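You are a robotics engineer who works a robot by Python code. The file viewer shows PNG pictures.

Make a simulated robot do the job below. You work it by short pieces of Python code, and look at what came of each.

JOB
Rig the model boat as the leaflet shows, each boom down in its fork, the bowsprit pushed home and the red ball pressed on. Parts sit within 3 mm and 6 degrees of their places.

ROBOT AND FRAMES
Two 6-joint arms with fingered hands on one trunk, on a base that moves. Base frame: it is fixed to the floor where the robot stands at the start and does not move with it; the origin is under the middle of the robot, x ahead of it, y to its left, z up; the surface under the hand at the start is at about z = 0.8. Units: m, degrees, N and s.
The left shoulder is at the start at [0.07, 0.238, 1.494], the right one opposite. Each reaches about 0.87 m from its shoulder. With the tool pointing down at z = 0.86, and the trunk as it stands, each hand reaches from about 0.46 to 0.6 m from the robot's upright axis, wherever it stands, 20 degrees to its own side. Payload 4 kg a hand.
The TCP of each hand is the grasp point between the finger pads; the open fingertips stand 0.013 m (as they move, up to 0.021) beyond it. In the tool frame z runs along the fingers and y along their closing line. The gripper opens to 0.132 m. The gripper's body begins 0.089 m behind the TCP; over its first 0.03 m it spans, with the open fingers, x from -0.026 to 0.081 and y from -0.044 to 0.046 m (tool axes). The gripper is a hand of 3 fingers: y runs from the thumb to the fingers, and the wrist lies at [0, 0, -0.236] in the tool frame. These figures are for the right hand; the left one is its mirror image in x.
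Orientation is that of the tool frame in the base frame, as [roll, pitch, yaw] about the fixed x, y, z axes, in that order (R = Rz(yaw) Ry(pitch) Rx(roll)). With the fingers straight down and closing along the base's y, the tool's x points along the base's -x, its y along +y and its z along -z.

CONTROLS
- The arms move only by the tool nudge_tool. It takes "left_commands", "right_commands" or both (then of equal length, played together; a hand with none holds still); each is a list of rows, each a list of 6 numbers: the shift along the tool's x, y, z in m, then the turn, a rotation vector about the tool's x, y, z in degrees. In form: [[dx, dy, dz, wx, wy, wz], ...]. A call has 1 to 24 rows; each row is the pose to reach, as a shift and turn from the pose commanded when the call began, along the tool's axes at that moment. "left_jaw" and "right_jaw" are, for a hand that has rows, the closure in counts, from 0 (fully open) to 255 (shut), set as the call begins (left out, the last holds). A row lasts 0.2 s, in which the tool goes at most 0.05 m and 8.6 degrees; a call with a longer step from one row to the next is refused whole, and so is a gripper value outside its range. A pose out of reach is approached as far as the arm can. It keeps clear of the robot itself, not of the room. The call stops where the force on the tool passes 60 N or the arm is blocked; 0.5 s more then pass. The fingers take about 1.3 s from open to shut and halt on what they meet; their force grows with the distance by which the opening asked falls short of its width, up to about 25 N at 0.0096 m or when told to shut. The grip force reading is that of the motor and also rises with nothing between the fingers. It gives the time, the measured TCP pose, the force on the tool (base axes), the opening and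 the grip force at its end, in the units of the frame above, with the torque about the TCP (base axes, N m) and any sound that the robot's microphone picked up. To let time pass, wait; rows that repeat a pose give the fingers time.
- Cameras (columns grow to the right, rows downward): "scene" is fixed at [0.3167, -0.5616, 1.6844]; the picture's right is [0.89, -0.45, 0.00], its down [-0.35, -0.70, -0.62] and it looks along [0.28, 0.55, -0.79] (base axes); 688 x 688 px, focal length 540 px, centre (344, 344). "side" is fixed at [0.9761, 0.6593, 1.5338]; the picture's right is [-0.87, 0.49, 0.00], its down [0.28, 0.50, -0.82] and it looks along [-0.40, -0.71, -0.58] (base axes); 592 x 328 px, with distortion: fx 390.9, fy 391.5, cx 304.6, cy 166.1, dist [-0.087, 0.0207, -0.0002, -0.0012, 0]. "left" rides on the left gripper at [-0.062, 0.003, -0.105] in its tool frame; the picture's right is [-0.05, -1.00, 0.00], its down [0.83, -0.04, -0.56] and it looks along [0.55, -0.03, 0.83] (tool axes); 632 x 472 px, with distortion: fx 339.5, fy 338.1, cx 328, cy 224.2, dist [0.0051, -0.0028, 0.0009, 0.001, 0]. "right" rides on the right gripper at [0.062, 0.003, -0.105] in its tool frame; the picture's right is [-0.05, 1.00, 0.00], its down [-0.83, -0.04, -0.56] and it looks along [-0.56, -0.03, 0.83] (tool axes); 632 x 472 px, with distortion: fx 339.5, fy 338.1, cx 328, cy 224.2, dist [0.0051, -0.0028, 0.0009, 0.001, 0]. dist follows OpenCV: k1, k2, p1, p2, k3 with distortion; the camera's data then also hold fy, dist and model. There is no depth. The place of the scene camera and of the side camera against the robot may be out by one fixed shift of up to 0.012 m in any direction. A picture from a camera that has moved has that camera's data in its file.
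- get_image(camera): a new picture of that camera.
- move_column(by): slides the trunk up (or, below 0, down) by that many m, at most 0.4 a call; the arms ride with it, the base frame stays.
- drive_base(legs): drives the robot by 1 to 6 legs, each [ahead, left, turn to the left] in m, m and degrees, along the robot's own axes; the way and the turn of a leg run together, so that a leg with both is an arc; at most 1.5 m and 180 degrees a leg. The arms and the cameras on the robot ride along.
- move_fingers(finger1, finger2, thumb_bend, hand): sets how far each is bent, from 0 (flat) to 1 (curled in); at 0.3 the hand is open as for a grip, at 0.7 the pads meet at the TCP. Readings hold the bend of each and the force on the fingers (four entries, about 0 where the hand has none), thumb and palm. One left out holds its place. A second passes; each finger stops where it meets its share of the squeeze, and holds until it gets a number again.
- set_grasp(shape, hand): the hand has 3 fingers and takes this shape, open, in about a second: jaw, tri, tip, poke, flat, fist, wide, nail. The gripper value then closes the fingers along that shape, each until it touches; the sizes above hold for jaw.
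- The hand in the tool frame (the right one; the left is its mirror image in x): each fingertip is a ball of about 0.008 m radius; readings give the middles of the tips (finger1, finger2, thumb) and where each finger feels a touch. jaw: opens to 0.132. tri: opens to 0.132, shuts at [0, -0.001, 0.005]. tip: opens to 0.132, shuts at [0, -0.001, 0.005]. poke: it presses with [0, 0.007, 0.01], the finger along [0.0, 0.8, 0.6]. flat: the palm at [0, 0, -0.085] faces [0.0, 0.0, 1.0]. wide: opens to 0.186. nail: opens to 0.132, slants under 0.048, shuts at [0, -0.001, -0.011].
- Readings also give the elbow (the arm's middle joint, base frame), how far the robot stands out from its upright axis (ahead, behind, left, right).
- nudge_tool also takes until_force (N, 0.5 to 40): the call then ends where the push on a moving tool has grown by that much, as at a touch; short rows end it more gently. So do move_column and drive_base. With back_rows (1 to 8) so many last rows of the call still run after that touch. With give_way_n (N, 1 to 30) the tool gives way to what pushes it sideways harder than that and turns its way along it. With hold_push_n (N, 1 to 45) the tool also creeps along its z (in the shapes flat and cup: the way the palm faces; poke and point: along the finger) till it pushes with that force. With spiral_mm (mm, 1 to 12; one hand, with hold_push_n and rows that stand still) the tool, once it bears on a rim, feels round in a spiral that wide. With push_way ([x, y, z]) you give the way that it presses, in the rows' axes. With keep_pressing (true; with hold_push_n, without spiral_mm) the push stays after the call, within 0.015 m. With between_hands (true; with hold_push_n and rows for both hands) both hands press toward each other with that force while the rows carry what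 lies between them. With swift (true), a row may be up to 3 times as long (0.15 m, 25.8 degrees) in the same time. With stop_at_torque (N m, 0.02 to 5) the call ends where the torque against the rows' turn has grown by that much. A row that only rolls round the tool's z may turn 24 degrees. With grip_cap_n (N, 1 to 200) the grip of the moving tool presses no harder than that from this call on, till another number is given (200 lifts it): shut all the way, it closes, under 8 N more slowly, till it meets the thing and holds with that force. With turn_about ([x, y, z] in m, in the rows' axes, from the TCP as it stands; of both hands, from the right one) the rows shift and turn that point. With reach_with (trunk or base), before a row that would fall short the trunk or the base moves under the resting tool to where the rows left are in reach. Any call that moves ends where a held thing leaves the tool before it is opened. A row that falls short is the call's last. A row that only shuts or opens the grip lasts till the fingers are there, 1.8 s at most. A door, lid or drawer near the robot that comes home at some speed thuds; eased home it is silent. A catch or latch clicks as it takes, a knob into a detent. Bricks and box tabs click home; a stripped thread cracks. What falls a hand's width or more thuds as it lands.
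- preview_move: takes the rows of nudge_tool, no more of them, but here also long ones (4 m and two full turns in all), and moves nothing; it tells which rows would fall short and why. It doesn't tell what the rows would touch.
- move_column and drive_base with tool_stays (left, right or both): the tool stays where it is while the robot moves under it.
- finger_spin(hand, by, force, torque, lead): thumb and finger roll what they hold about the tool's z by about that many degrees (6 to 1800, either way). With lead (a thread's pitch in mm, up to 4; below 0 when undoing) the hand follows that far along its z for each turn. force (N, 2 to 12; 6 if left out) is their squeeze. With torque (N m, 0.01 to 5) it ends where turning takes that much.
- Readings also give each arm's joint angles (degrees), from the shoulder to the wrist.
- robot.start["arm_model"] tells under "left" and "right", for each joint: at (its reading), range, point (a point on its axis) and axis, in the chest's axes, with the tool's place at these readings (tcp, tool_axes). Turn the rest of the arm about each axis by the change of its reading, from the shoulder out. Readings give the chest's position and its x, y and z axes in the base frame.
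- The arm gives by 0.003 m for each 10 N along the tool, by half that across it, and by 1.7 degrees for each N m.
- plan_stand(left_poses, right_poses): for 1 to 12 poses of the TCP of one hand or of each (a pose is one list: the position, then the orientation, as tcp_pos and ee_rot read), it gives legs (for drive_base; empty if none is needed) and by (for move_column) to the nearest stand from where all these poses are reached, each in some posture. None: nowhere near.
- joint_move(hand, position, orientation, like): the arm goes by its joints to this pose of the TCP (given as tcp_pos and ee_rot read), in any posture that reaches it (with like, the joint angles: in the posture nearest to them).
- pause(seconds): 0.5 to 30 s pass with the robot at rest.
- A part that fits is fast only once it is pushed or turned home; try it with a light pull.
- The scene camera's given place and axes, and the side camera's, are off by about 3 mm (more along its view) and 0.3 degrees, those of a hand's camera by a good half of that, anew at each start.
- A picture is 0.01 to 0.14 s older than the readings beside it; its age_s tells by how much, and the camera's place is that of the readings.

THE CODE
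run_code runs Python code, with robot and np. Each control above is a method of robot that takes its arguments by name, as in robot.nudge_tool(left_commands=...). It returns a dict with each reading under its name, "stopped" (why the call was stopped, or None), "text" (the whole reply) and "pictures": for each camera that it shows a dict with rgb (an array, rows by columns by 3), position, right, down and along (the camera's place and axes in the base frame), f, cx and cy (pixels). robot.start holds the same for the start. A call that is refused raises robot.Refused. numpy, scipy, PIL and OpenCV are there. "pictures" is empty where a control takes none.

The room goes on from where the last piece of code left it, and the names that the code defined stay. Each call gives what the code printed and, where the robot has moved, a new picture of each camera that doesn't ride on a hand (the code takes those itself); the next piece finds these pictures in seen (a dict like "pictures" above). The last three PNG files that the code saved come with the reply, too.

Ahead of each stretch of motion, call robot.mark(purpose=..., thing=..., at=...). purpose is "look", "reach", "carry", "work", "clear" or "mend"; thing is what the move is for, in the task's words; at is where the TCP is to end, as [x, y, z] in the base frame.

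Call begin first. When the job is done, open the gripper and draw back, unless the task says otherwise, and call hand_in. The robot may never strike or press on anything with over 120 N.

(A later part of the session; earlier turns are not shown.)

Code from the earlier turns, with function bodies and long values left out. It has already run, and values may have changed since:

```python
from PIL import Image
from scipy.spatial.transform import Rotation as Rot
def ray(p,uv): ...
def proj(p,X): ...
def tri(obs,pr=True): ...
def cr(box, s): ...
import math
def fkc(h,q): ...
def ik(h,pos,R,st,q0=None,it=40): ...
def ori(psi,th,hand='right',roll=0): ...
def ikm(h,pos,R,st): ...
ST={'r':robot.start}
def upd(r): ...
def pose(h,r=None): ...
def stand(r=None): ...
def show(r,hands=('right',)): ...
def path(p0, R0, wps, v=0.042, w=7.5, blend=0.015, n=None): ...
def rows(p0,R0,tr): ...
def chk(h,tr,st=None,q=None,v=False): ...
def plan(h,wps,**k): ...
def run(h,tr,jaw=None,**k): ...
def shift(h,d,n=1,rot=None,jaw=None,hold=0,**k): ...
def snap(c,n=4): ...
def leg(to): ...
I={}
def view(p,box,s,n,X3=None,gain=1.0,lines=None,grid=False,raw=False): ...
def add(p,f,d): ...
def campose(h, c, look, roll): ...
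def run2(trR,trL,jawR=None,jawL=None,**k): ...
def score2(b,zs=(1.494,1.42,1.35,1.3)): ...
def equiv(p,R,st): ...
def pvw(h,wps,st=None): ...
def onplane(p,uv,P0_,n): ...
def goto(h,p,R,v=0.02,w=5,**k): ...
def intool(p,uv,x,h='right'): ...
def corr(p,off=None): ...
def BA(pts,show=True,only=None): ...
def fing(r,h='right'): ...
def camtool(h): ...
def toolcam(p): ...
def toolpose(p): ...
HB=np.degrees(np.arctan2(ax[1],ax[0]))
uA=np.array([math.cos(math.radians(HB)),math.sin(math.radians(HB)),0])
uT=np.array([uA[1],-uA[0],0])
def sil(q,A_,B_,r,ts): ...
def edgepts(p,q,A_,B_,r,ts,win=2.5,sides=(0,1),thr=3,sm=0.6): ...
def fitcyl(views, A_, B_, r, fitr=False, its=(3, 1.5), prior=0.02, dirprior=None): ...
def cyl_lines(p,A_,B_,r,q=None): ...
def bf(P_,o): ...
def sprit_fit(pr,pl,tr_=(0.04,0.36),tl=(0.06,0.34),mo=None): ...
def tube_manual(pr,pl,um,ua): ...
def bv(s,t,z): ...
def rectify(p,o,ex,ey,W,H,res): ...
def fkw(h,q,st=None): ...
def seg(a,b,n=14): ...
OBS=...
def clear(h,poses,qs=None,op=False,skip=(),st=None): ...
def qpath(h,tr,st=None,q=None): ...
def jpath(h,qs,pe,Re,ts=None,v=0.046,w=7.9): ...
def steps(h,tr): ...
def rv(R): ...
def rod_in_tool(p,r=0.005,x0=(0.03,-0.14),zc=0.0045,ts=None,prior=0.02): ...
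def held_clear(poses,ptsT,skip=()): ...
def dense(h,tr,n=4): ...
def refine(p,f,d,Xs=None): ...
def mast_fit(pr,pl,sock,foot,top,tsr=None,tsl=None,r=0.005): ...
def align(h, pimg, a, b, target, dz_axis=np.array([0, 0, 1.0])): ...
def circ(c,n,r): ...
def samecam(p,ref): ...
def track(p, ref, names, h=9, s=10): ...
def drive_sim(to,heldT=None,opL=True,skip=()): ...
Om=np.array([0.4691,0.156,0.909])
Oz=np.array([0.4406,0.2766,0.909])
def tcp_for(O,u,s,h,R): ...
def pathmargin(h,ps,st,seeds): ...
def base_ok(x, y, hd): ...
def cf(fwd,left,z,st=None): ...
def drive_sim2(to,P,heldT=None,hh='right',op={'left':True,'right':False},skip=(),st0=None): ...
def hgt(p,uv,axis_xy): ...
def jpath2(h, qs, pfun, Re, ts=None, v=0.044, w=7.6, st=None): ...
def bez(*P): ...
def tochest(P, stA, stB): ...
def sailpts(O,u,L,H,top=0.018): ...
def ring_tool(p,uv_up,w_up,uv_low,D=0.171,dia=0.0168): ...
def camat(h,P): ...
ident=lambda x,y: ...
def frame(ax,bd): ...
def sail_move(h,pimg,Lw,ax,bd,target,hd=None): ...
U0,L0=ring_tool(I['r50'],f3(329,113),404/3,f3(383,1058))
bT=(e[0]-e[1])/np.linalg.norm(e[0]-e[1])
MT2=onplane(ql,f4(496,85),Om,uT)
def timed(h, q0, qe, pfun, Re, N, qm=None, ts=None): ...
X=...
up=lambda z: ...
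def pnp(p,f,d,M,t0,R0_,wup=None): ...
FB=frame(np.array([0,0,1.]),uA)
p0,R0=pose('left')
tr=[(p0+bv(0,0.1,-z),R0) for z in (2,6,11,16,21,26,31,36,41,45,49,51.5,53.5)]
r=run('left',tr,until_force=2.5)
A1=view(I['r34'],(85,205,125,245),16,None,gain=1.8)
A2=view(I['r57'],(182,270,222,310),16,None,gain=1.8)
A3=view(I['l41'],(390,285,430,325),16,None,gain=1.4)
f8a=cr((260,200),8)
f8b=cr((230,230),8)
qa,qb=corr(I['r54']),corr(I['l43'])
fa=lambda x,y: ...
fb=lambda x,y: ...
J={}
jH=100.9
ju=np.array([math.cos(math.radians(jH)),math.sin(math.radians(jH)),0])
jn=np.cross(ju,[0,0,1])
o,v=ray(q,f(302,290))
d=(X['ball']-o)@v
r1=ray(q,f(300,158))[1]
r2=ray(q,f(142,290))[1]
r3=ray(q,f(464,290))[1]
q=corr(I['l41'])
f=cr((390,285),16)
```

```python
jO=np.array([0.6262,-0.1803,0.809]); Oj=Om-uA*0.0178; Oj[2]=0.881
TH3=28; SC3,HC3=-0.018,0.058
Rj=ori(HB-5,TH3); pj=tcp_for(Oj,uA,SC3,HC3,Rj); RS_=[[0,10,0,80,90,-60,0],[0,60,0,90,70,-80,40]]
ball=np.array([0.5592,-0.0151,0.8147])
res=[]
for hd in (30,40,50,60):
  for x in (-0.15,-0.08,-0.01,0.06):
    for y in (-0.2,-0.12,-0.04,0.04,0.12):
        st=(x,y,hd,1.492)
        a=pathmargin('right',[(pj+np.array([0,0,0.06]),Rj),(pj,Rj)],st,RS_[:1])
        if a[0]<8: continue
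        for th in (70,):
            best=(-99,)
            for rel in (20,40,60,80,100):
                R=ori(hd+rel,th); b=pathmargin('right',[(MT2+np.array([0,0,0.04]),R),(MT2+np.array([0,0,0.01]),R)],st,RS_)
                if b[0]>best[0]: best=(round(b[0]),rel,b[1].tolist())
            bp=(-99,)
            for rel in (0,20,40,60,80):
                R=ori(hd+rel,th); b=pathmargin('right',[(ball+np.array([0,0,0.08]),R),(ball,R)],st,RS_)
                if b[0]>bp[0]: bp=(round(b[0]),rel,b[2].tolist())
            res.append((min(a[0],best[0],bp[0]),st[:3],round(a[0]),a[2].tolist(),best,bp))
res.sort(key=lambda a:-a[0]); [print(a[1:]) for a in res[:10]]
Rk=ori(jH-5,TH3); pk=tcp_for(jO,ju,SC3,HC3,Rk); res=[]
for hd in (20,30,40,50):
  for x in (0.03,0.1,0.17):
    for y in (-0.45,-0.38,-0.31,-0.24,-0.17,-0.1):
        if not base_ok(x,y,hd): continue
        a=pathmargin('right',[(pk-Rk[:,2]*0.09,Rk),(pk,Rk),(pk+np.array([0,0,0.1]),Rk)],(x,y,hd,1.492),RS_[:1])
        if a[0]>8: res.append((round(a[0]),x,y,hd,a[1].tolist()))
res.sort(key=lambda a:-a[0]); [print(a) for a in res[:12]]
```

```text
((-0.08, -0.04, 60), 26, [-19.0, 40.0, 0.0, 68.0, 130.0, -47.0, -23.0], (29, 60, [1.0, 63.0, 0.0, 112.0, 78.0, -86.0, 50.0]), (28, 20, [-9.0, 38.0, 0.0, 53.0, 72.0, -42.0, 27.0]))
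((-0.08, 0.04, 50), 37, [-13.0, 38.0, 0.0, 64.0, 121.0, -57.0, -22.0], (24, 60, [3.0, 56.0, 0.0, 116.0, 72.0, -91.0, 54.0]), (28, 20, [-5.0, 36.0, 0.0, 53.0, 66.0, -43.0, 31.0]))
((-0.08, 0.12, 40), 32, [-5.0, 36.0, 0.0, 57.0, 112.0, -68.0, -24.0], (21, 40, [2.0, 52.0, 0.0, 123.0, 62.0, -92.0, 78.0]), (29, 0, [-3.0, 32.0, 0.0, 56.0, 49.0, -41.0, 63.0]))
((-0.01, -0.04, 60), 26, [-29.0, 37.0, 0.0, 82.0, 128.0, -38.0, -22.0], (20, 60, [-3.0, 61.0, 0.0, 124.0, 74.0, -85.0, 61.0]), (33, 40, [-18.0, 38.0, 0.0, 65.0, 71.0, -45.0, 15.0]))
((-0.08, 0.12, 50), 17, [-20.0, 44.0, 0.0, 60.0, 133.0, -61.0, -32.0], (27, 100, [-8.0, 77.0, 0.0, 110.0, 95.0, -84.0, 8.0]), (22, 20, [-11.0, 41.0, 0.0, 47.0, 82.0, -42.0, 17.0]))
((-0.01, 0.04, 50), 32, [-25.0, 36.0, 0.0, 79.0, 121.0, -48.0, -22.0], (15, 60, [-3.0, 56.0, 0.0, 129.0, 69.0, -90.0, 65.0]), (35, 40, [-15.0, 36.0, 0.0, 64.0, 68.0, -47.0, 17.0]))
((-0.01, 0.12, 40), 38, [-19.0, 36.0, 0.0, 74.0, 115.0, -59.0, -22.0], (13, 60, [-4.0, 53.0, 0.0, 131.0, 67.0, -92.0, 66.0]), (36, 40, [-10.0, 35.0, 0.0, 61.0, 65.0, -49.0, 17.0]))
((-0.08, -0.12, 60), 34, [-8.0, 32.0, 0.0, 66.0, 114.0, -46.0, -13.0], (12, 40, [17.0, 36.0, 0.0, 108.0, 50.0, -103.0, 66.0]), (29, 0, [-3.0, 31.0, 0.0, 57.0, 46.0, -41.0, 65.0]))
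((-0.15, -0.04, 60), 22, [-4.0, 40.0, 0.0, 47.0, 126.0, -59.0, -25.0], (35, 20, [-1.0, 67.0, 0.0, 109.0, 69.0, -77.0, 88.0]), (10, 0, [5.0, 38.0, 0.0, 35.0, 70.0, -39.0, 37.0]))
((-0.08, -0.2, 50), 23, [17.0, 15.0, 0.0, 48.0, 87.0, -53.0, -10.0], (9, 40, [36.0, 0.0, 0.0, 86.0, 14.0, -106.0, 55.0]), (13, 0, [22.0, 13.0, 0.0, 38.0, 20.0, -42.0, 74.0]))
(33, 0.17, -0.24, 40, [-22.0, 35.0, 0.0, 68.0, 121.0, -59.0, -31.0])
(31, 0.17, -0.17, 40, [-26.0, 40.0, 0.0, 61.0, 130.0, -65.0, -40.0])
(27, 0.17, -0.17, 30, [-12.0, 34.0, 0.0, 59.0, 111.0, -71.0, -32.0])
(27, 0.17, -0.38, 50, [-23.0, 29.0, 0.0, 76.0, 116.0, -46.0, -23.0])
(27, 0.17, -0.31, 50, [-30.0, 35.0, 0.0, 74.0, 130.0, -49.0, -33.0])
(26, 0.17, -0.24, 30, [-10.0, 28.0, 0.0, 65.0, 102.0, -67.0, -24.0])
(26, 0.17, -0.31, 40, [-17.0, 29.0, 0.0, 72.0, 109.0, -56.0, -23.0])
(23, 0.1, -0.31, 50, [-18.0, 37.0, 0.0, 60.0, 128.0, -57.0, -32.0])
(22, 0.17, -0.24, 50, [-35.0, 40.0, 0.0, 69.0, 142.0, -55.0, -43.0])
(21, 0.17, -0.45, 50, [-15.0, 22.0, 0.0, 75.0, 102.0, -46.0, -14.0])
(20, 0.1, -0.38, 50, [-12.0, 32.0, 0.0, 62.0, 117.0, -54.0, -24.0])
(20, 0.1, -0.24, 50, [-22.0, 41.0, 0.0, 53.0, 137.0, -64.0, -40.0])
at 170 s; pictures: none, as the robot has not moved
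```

```python
stK=(0.15,-0.24,40,1.492)
pL,RL=pose('left'); pR,RR=pose('right'); qL0=np.array(ST['r']['left_joint angles'],float); qR0=np.array(ST['r']['right_joint angles'],float)
preK=pk-ju*0.095+np.array([0,0,0.075]); pRe,RRe=tochest((preK,Rk),stK,stand()); qRe,m,_=ik('right',pRe,RRe,stand(),[-25,35,0,80,115,-55,-20]); print(preK,pRe,qRe.round(),m)
qLe=np.array([-21,-1,0,85,112.8,-80,-31.]); pLe,RLe,_=fkw('left',qLe); print(pLe)
out=uA*0.5+np.array([0,0,0.866])
headL=[(pL,RL)]+[(pL+out*d,RL) for d in (0.012,0.035,0.062,0.088)]
q1=qpath('left',headL)[-1]; print(q1.round())
_pose=pose
def pose(h,r=None):
    return FAKE[h] if (r is None and h in FAKE) else _pose(h,r)
FAKE={'left':headL[-1]}
restL,qsL=timed('left',q1,qLe,bez(headL[-1][0],headL[-1][0]+out*0.04-uT*0.06,(0.26,0.25,1.05),pLe),RLe,None); FAKE={}
trL=headL+restL; N=len(trL); print(N); steps('left',trL); chk('left',trL); clear('left',restL,qsL,op=False); clear('left',restL,qsL,op=True); print([np.round(p,3).tolist() for p,R in trL])
restR,qsR=timed('right',qR0,qRe,bez(pR,(pR+pRe)/2+np.array([0.02,0,0.02]),pRe),RRe,N-5); trR=[(pR,RR)]*2+restR+[restR[-1]]*3; steps('right',trR); chk('right',trR)
print('hand gap',[round(float(np.linalg.norm(a[0]-b[0])),2) for a,b in zip(trL,trR)])
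pv=robot.preview_move(left_commands=rows(pL,RL,trL),right_commands=rows(pR,RR,trR)); print(pv['text'][:200])
E=drive_sim2(stK,{'left':(pLe,RLe),'right':(pRe,RRe)})
q=camat('left',E['left']); print([proj(q,x).round() for x in (jO,X['jib top'])])
```

```text
[ 0.648  -0.2952  0.9441] [ 0.1842 -0.3859  0.944 ] [-23.  41.   0.  71. 125. -60. -28.] 38.555223224147554
[ 0.2507 -0.0101  1.0838]
[-14.  56.   0.  99.  75. -64.  27.]
21
max step 0.0343 7.42 7.73
left 21 margins [45, 46, 47, 48, 45, 44, 42, 40, 39, 38, 37, 38, 39, 39, 39, 36, 29, 23, 17, 10, 8] maxstep 7 q end [-21.  -1.   0.  85. 113. -80. -31.] elbow [-0.0453  0.2715  1.1824] wrist [0.219  0.2144 1.0172]
  clear mm {'red': (38, 0, 0), 'miz': (50, 2, 1)}
  clear mm {'red': (13, 3, 16), 'miz': (10, 3, 15)}
[[0.432, 0.305, 0.953], [0.43, 0.311, 0.963], [0.428, 0.322, 0.983], [0.425, 0.335, 1.007], [0.422, 0.348, 1.029], [0.413, 0.348, 1.034], [0.393, 0.343, 1.041], [0.371, 0.332, 1.047], [0.349, 0.313, 1.052], [0.328, 0.287, 1.055], [0.31, 0.258, 1.058], [0.296, 0.228, 1.06], [0.285, 0.198, 1.062], [0.276, 0.169, 1.065], [0.269, 0.141, 1.067], [0.263, 0.113, 1.07], [0.259, 0.086, 1.073], [0.255, 0.058, 1.076], [0.253, 0.03, 1.079], [0.251, 0.002, 1.082], [0.251, -0.01, 1.084]]
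max step 0.025 3.64 3.68
right 21 margins [8, 8, 10, 14, 19, 23, 26, 30, 34, 37, 40, 42, 42, 41, 41, 40, 39, 39, 39, 39, 39] maxstep 4 q end [-24.  41.   0.  71. 125. -60. -28.] elbow [-0.1691 -0.3993  1.2601] wrist [ 0.0337 -0.5307  1.0551]
hand gap [0.42, 0.42, 0.43, 0.46, 0.49, 0.51, 0.52, 0.53, 0.53, 0.52, 0.51, 0.51, 0.5, 0.49, 0.49, 0.49, 0.48, 0.47, 0.44, 0.42, 0.41]
every row is in reach
left fingertips at the last pose, as now bent (base frame): [[0.26, -0.011, 1.097], [0.261, -0.018, 1.074], [0.246, -0.016, 1.085]]
right fingertips at the last pose, as now bent
drive [ 0.16  -0.339 52.   ] {'left': [0.393, -0.011, 1.084], 'right': [0.648, -0.295, 0.944]}
  clear mm {}
  clear mm {}
[array([336., 345.]), array([349., 231.])]
at 170 s; pictures: scene, side
```

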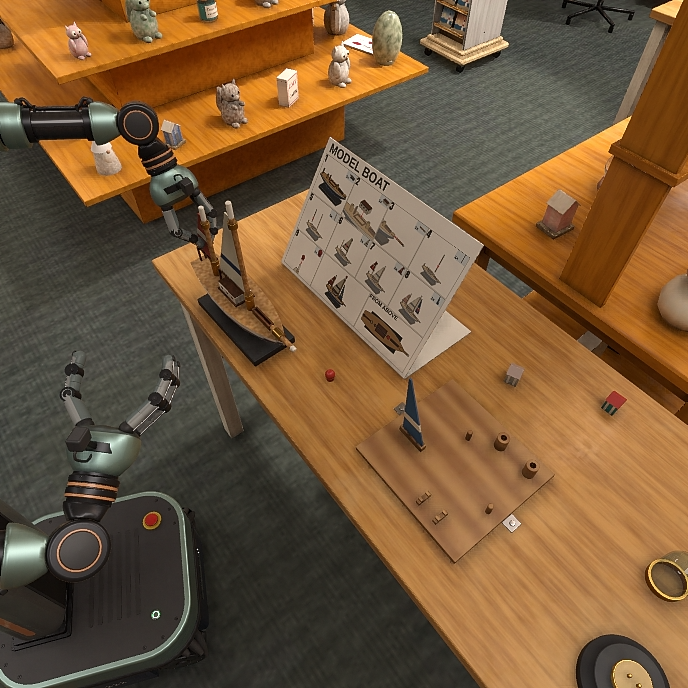

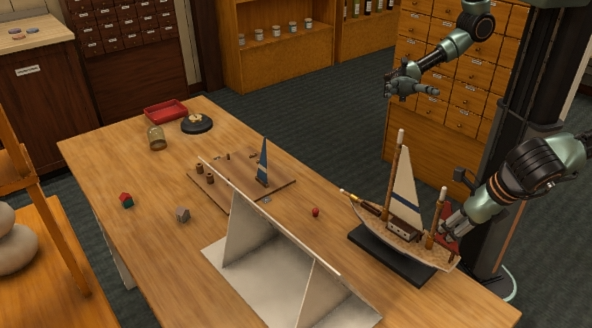

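```python
robot.mark(purpose='clear',thing='red sail',at=pLe.round(3).tolist())
r=run2(trR,trL,jawR=185,jawL=180)
I['d64']=snap('side',4); I['s64']=snap('scene',4)
view(I['d64'],(330,110,490,290),6,'a.png',gain=1.4)
view(I['s64'],(170,190,310,370),6,'b.png',gain=1.3)
```

```text
t 176.3 stopped: None base [-0.0789, 0.0405, -12.0] chest z 1.4922
  right [0.1836, -0.3869, 0.9443] [-180.0, -61.9, 43.7] F [-0.8, -0.2, -0.1] M [0.01, 0.02, 0.01] w 0.0353 g 0.1 q [-23.9, 41.6, 0.0, 72.0, 125.5, -58.9, -28.0]
  left [0.2503, -0.0134, 1.0841] [0.4, 73.8, -81.3] F [-0.3, 0.1, -0.1] M [0.0, -0.01, -0.01] w 0.0388 g 0.0 q [-20.9, -1.1, 0.0, 85.2, 112.8, -79.7, -31.0]
at 176 s; pictures: scene, side, a.png, b.png
```

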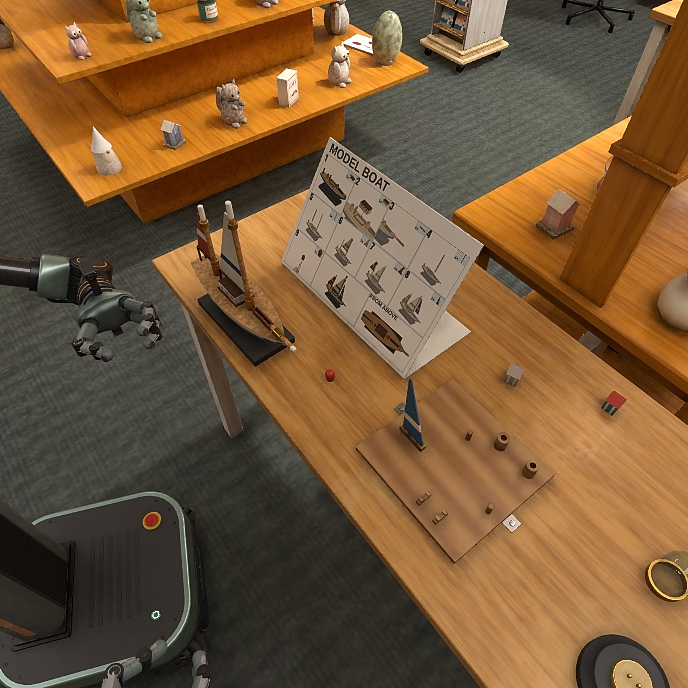

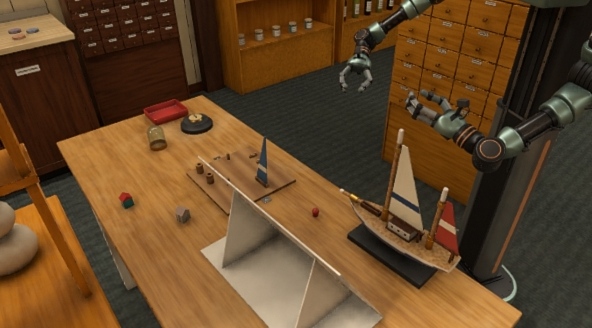

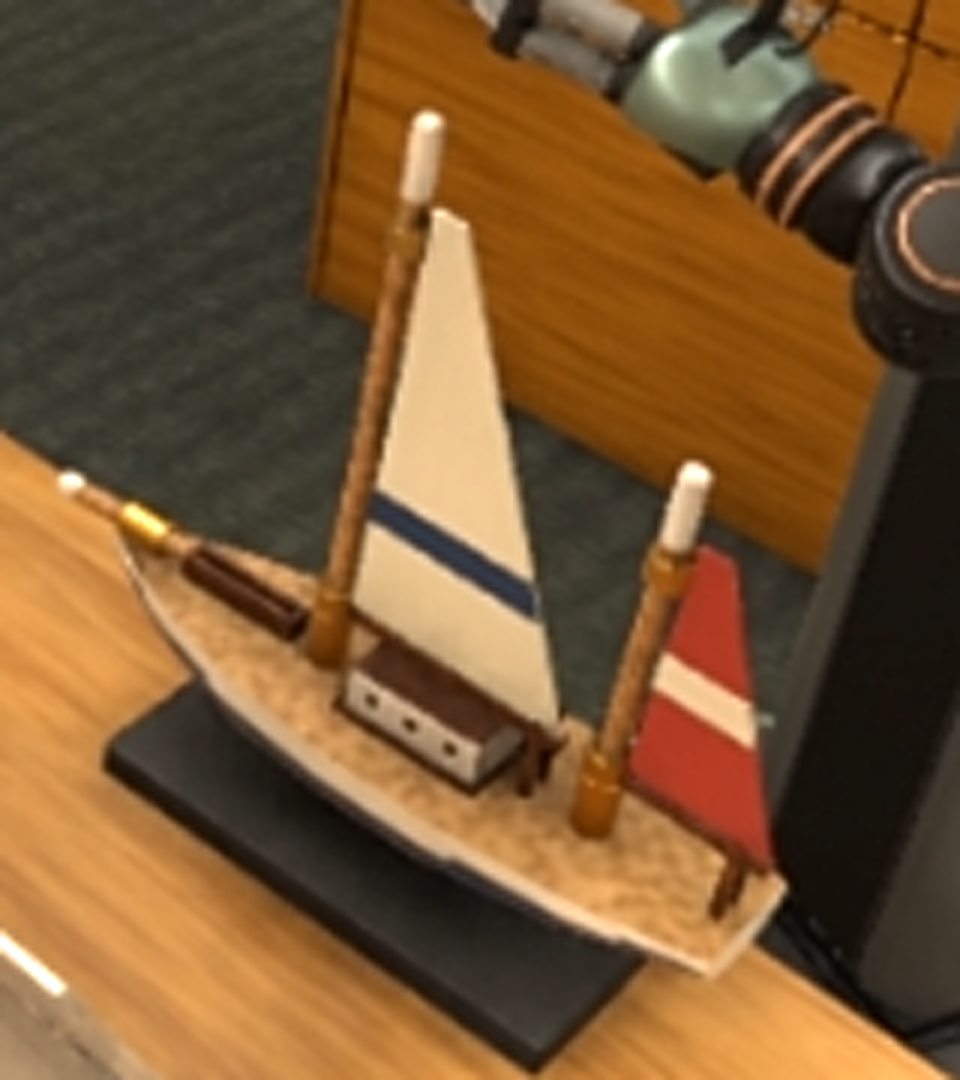

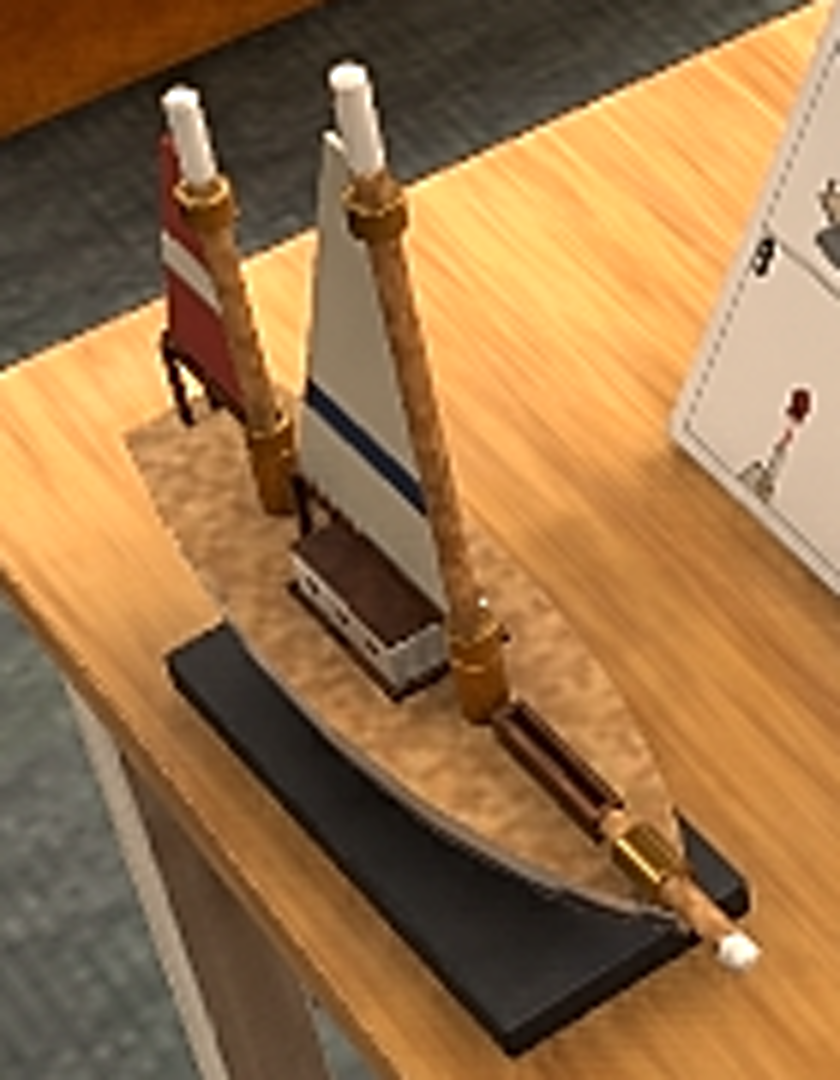

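```python
robot.mark(purpose='reach',thing='jib',at=pk.round(3).tolist())
r=upd(robot.drive_base(legs=[leg(stK)])); show(r,('right','left'))
I['r65']=snap('right',3); I['l65']=snap('left',3)
view(I['r65'],(240,0,420,330),4,'a.png',list(J.values())+[X['jhF'],X['jib top']],gain=1.8)
view(I['l65'],(260,120,500,400),4,'b.png',list(J.values())+[X['jhF'],X['jib top']],gain=1.4)
```

```text
t 179.6 stopped: None base [0.1522, -0.2434, 40.2] chest z 1.4924
  right [0.6499, -0.2954, 0.9452] [-179.9, -62.0, 96.0] F [0.6, -0.7, 0.0] M [-0.03, -0.01, 0.01] w 0.0353 g 0.0 q [-23.9, 41.6, 0.0, 72.0, 125.5, -59.0, -28.0]
  left [0.397, -0.0144, 1.0852] [0.3, 73.7, -29.3] F [-0.1, -0.3, 0.0] M [0.03, 0.0, 0.02] w 0.0388 g 0.0 q [-20.9, -1.1, 0.0, 85.2, 112.8, -79.7, -31.0]
at 180 s; pictures: scene, side, a.png, b.png
```

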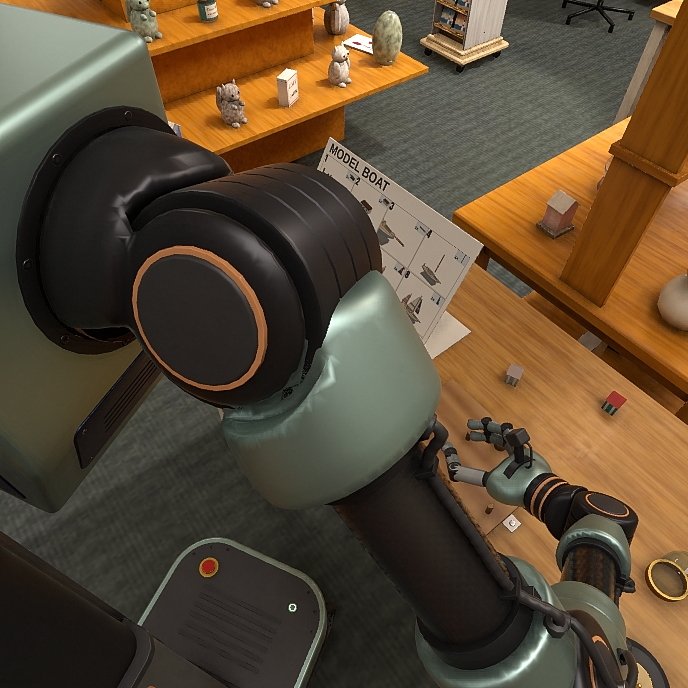

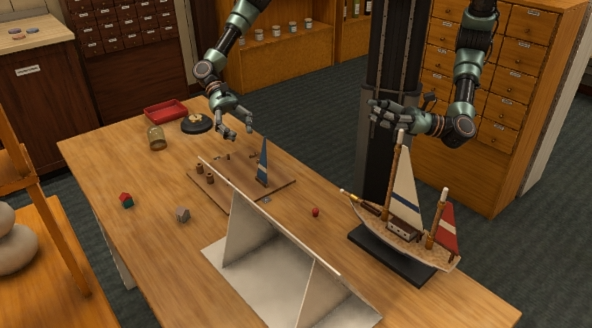

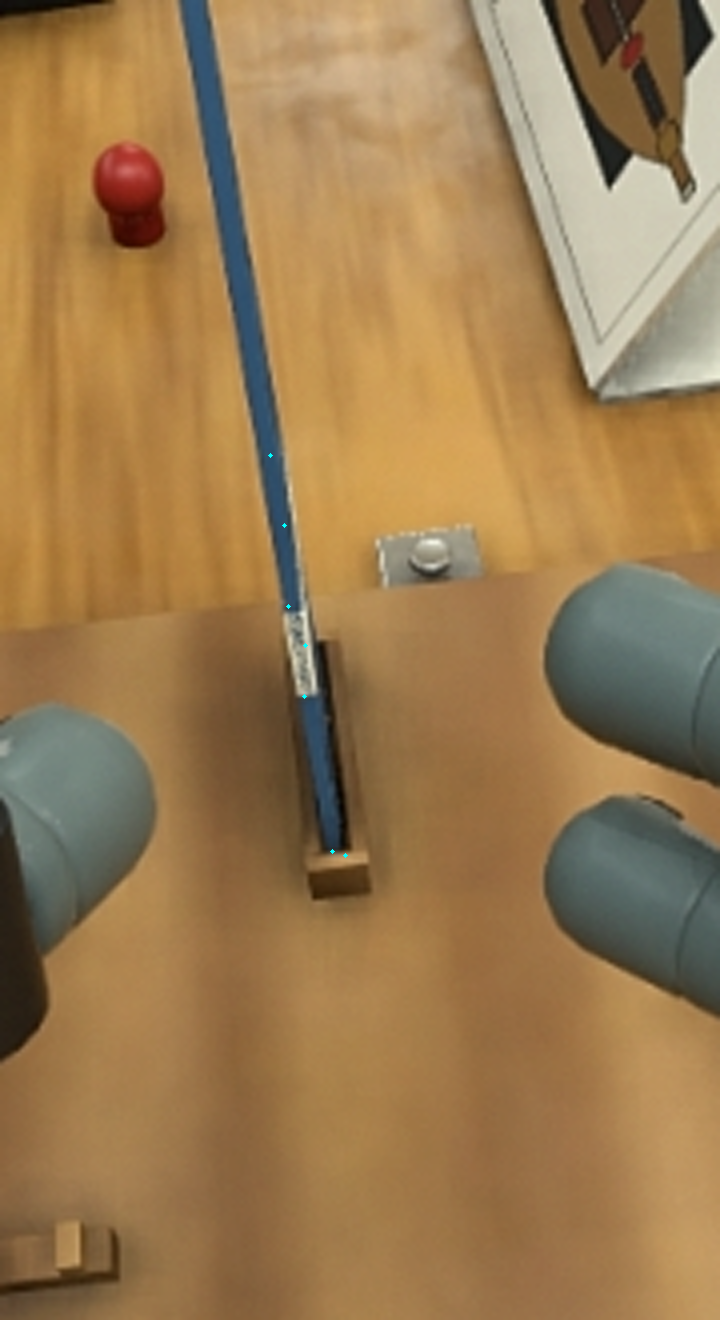

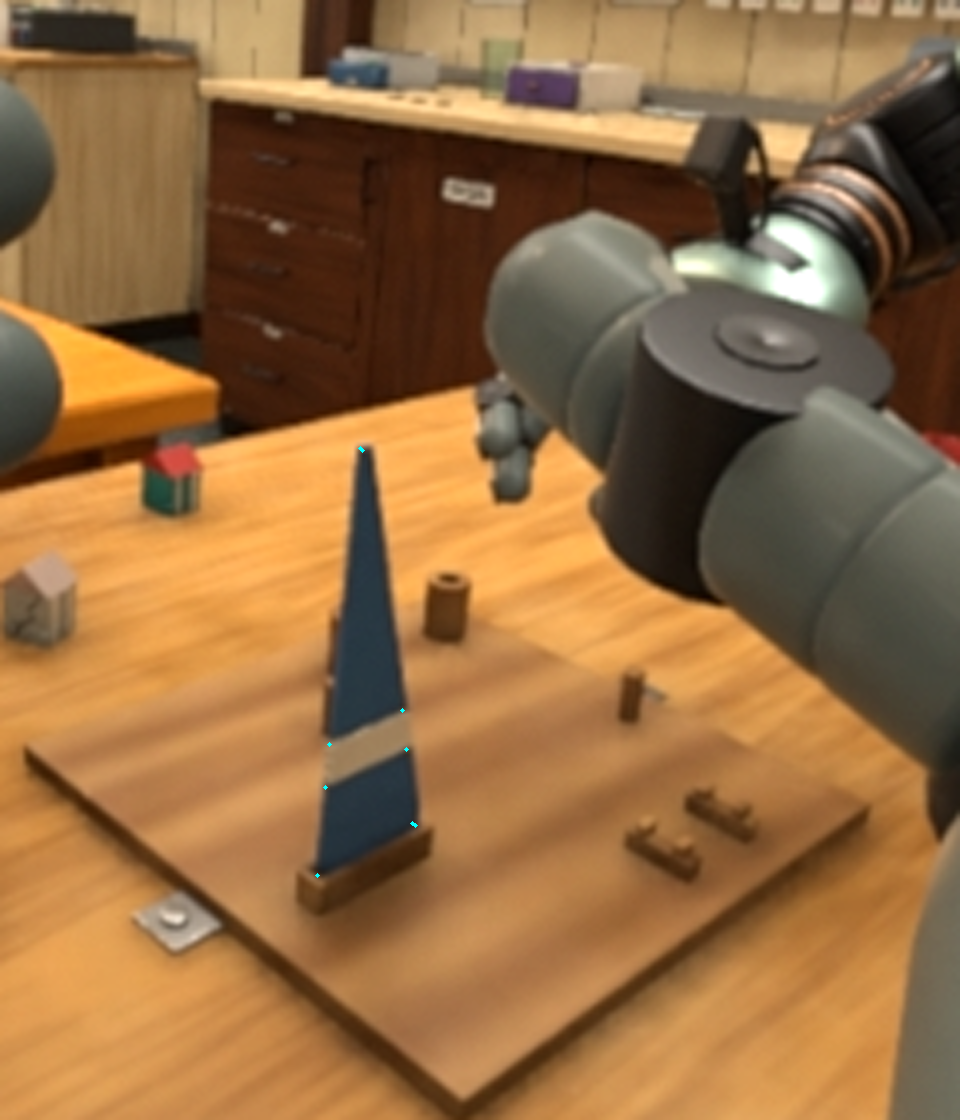

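```python
axT=(U0-L0)/np.linalg.norm(U0-L0); nT=np.cross(axT,bT); nT/=np.linalg.norm(nT); nT*=np.sign(nT[1]); yc=(L0@nT-nT[2]*0.0045)/nT[1]; print('settled normal',nT,'y at contact',yc)
f4=cr((240,0),4); q=corr(I['r65']); E_=[]
for u,k in [((333,851),'fore at holder'),((308,696),'stripe fore bot'),((297,611),'stripe fore top')]:
    o,v=ray(q,f4(*u)); P=o+v*((J[k]-o)@v); E_.append(P); print(k,P,(P-J[k])@jn*1000)
o,v=ray(q,f4(193,0)); n_=np.cross(J['top']-J['fore at holder'],jn); P=onplane(q,f4(193,0),J['fore at holder'],n_/np.linalg.norm(n_)); E_.append(P); print(P)
ed=(E_[-1]-E_[0]); nW=np.cross(ju,ed); nW/=np.linalg.norm(nW); nW*=np.sign(nW@jn); print('normal',nW,math.degrees(math.asin(nW[2])))
jz=np.cross(nW,ju); jz*=np.sign(jz[2]); jO=E_[0]+ju*0.0498-jz*0.0138; print(jO,jz)
C=jO+ju*SC3+jz*HC3
R1=ori(jH,TH3); R1=Rot.align_vectors([nW],[R1@nT])[0].as_matrix()@R1
pk=C-R1@np.array([0,yc,0.0045]); Rk=R1; print(pk,Rk[:,2])
pt,Rt=toolpose(I['r65']); p0,R0=pose('right'); pe=p0+(pk-pt); Re=Rk@Rt.T@R0
tr=plan('right',[(pe-ju*0.045+np.array([0,0,0.03]),Re),(pe,Re)],v=0.028,blend=0.01); chk('right',tr); clear('right',tr,qpath('right',tr),skip=('jib',))
print([round((p+R@np.array([0,0,0.0045])-jO)@nW*1000,1) for p,R in tr])
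```

```text
settled normal [0.0472 0.9958 0.0788] y at contact 0.0009035485172115411
fore at holder [ 0.6346 -0.2293  0.8228] 0.23957969946376906
stripe fore bot [ 0.6316 -0.2196  0.8589] 0.6597557238113017
stripe fore top [ 0.6307 -0.2152  0.8759] 1.3893918561682972
[ 0.6224 -0.1905  0.9567]
normal [0.9814 0.189  0.0342] 1.9596914935740455
[ 0.6256 -0.1803  0.809 ] [-0.0336 -0.0065  0.9994]
[ 0.6265 -0.2024  0.869 ] [-0.0734  0.8821 -0.4653]
right 6 margins [41, 43, 40, 37, 33, 32] maxstep 4 q end [-10.  24.   0.  57. 109. -59. -33.] elbow [ 0.4287 -0.4891  1.1986] wrist [ 0.6442 -0.4108  0.9798]
  clear mm {'table': (47, 5, 0)}
[np.float64(5.7), np.float64(3.1), np.float64(0.8), np.float64(-0.1), np.float64(-0.5), np.float64(-0.7)]
at 180 s; pictures: none, as the robot has not moved
```

```python
r=run('right',tr)
I['r66']=snap('right',3); I['l66']=snap('left',3)
view(I['r66'],(240,0,420,400),3,'a.png',gain=1.8)
view(I['l66'],(300,210,420,360),7,'b.png',gain=1.4)
```

```text
t 181.2 stopped: None base [0.1523, -0.2435, 40.2] chest z 1.4929
  right [0.6266, -0.202, 0.8706] [176.8, -62.1, 98.3] F [0.3, 0.2, 0.4] M [0.0, 0.0, 0.0] w 0.0353 g 0.1 q [-9.7, 23.9, 0.0, 57.7, 108.4, -58.6, -32.1]
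at 181 s; pictures: scene, side, a.png, b.png
```

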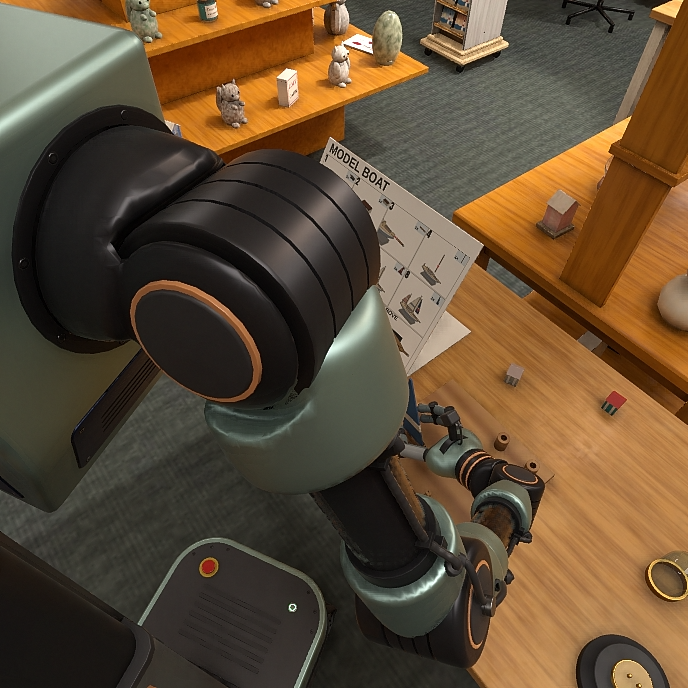

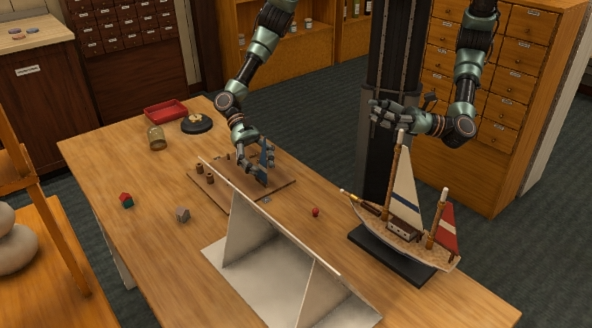

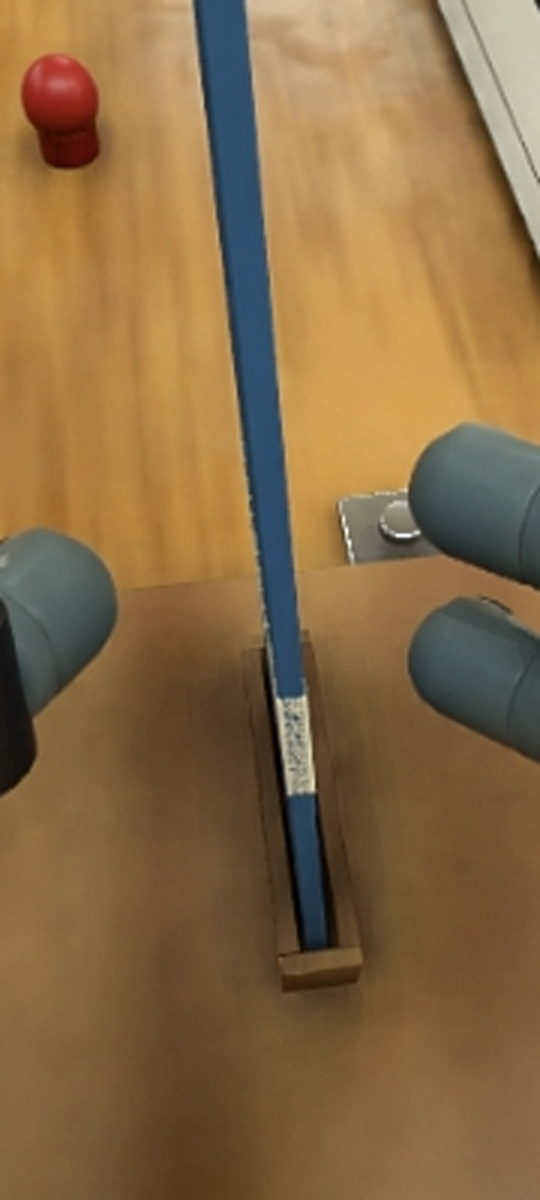

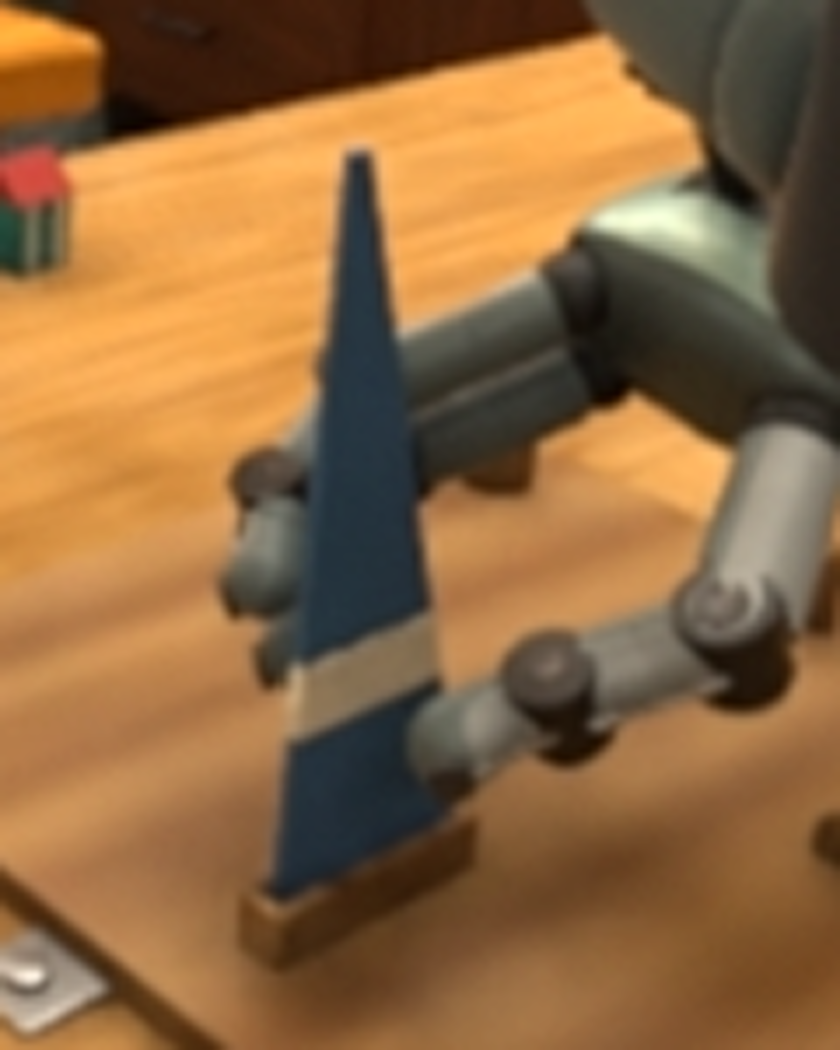

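```python
r=upd(robot.nudge_tool(right_commands=[[0,0,0,0,0,0]],right_jaw=255,grip_cap_n=20)); show(r); fing(r)
I['r67']=snap('right',3); I['l67']=snap('left',3)
A1=view(I['r66'],(260,0,400,350),3,None,gain=1.8); A2=view(I['r67'],(260,0,400,350),3,None,gain=1.8)
Image.fromarray(np.hstack([A1,A2])).save('a.png')
view(I['l67'],(300,210,420,360),7,'b.png',gain=1.4)
pt,Rt=toolpose(I['r66']); FJ=frame(jz,ju); tJ,RJ=Rt.T@(jO-pt),Rt.T@FJ
jibM=np.array([[s,0,h] for h in np.linspace(0,0.17,12) for s in np.linspace(0,-0.05+max(0,h-0.014)*0.288,5)]); jibT=tJ+jibM@RJ.T
Rb=FB@RJ.T; pb=Oj+np.array([0,0,0.0125+0.012])-Rb@tJ; print(pb,Rb[:,2])
stJ=(-0.06,0.02,50,1.4929)
print(pathmargin('right',[(pb+np.array([0,0,0.03]),Rb),(pb-np.array([0,0,0.03]),Rb)],stJ,RS_[:1]))
for back,upz in ((0.03,0.02),(0.05,0.03)):
    pc,Rc_=tochest((pb-uA*back+np.array([0,0,upz]),Rb),stJ,stand()); print(pc)
    E=drive_sim2(stJ,{'right':(pc,Rc_),'left':pose('left')},heldT=jibT,op={'left':False,'right':False},skip=('jib',))
q=camat('left',E['left']); print([proj(q,x).round() for x in (Oj,MT2,ball)])
```

```text
t 183.3 stopped: None base [0.1523, -0.2435, 40.2] chest z 1.4929
  right [0.6271, -0.202, 0.8707] [176.8, -62.1, 98.5] F [0.2, 0.2, -0.5] M [-0.02, -0.03, -0.02] w 0.0008 g 20.2 q [-9.8, 23.9, 0.0, 57.8, 108.4, -58.6, -32.1]
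  tips [[0.0121, 0.0079, 0.0049], [-0.0116, 0.0081, 0.0055], [0.0004, -0.0067, 0.0037]] touch [[0.0108, 0.0007, 0.004], [-0.0125, 0.0025, 0.0037], [0.0002, -0.0014, 0.0039]] ff [9.1, 9.5, 0.1, 0.0, 18.1, 0.1] bend [0.71, 0.7, 0.71]
[0.4772 0.1182 0.9666] [-0.1248  0.8745 -0.4687]
(np.float64(41.76164931627117), array([-22.,  44.,   0.,  84., 122., -47., -11.]), array([-14.,  35.,   0.,  68., 117., -54., -20.]))
[ 0.7002 -0.2681  0.9866]
drive [0.037 0.337 9.8  ] {'right': [0.484, 0.089, 0.987], 'left': [0.141, 0.288, 1.084]}
  clear mm {'mainsail': (40, 29, 0), 'boat': (67, 29, 0), 'mainmast': (50, 29, 0)}
  clear mm {}
  held clear mm {'mainsail': (30, 29), 'boat': (14, 29), 'mainmast': (39, 29)}
[ 0.7014 -0.2881  0.9966]
drive [0.037 0.337 9.8  ] {'right': [0.489, 0.07, 0.997], 'left': [0.141, 0.288, 1.084]}
  clear mm {'mainsail': (60, 29, 0)}
  clear mm {}
  held clear mm {'mainsail': (50, 29), 'boat': (25, 29), 'mainmast': (59, 29)}
[array([337., 274.]), array([332., 102.]), array([390., 277.])]
at 183 s; pictures: scene, side, a.png, b.png
```

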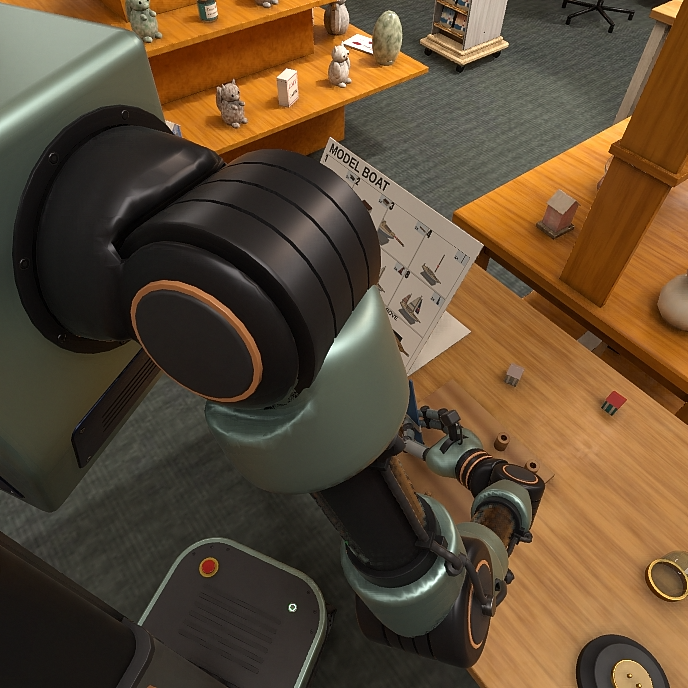

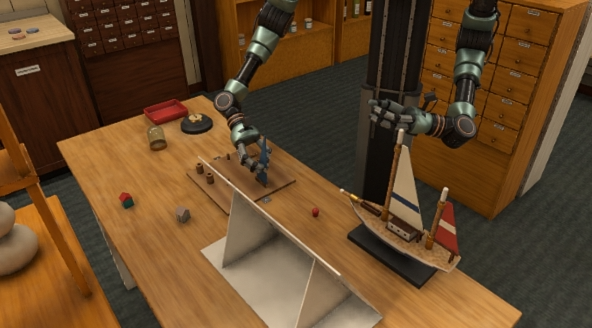

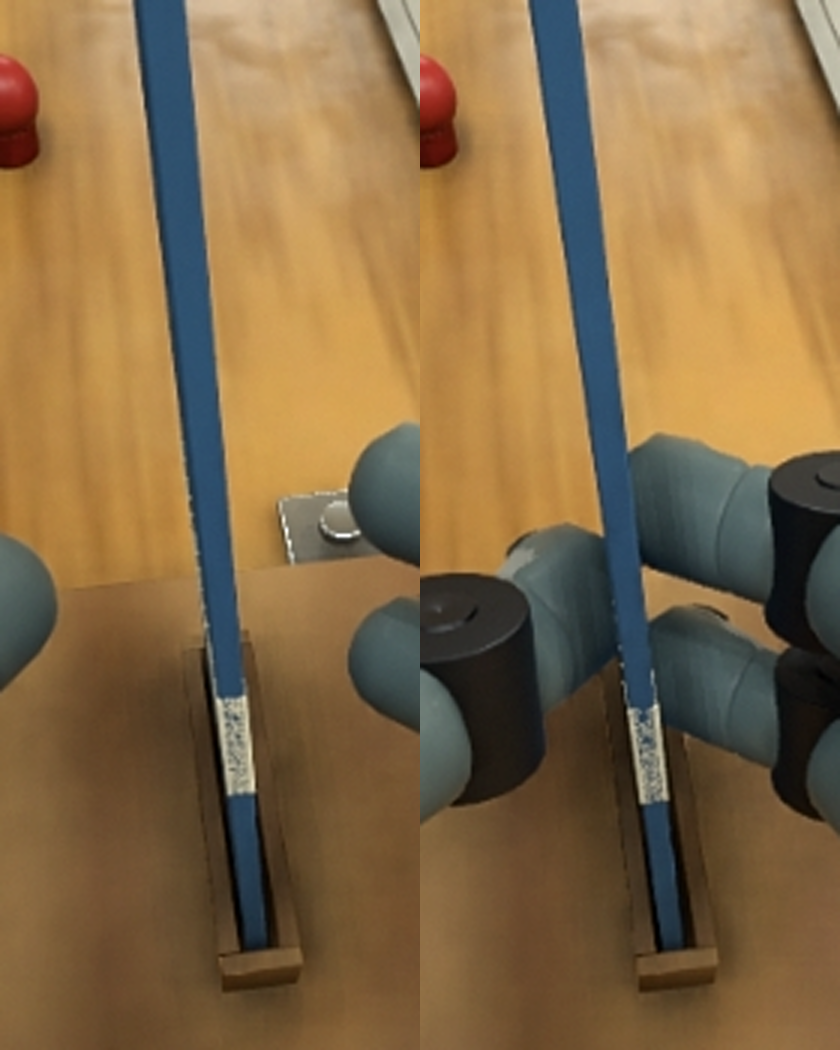

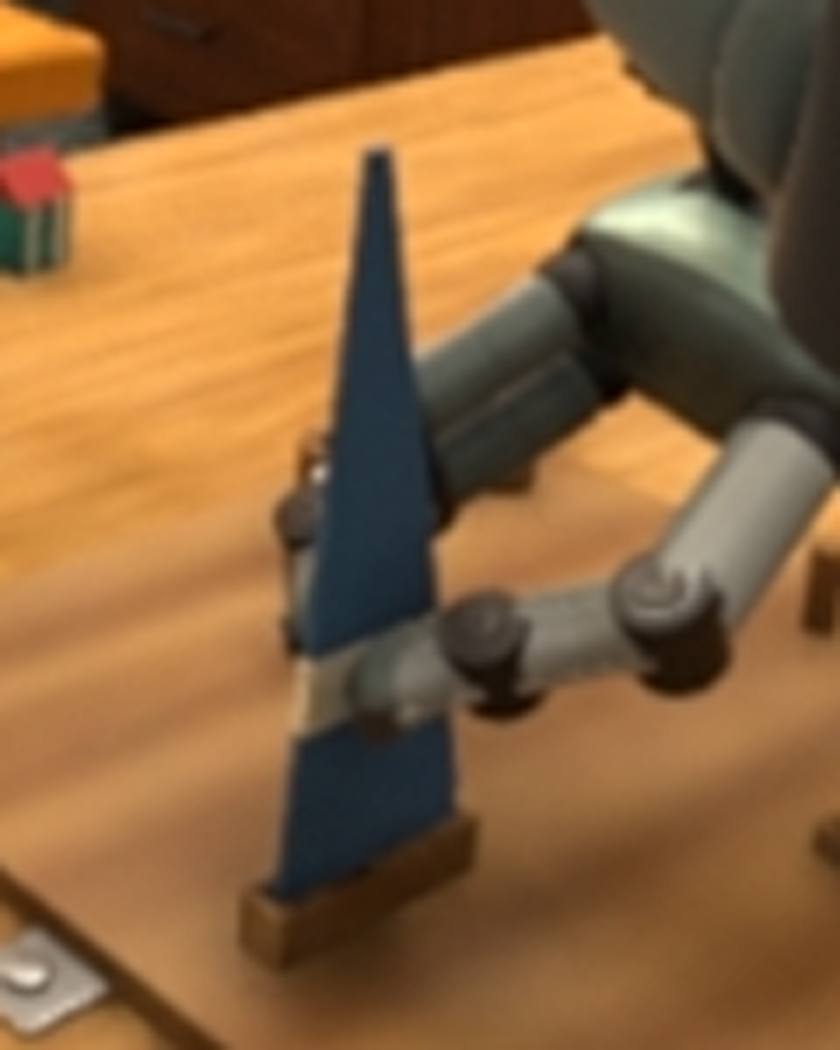

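```python
pc,Rc_=tochest((pb-uA*0.04+np.array([0,0,0.03]),Rb),stJ,stand())
p0,R0=pose('right'); up=lambda z:(p0+jz*z,R0)
head=[up(z) for z in (0.004,0.012,0.022)]
tr=head+path(head[-1][0],R0,[up(0.05),(pc,Rc_)],v=0.035,blend=0.015); chk('right',tr); steps('right',tr); t_=pvw('right',tr); print(t_)
robot.mark(purpose='carry',thing='jib',at=[0.477,0.118,0.942])
r=run('right',tr); fing(r)
I['r68']=snap('right',3); I['l68']=snap('left',3)
view(I['r68'],(260,0,400,350),4,'a.png',gain=1.8)
view(I['l68'],(280,130,420,300),7,'b.png',gain=1.4)
```

```text
right 9 margins [33, 34, 35, 36, 41, 45, 41, 35, 32] maxstep 6 q end [-26.  49.   0.  81. 132. -48. -19.] elbow [ 0.4639 -0.6048  1.2898] wrist [ 0.6948 -0.4868  1.1075]
max step 0.0342 2.05 2.05
every row is in reach
t 185.5 stopped: None base [0.1523, -0.2435, 40.2] chest z 1.4928
  right [0.7004, -0.2786, 0.9965] [-179.3, -62.2, 87.6] F [0.3, 0.2, -0.2] M [-0.03, 0.0, -0.01] w 0.0005 g 20.0 q [-26.5, 48.8, 0.0, 81.5, 132.3, -47.8, -19.0]
  tips [[0.0121, 0.0079, 0.0049], [-0.0116, 0.0081, 0.0055], [0.0004, -0.0067, 0.0037]] touch [[0.0104, 0.0008, 0.0036], [-0.0115, 0.0028, 0.0046], [-0.0004, -0.0016, 0.0048]] ff [8.9, 8.9, 0.1, 0.0, 17.9, 0.0] bend [0.71, 0.7, 0.71]
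at 186 s; pictures: scene, side, a.png, b.png
```

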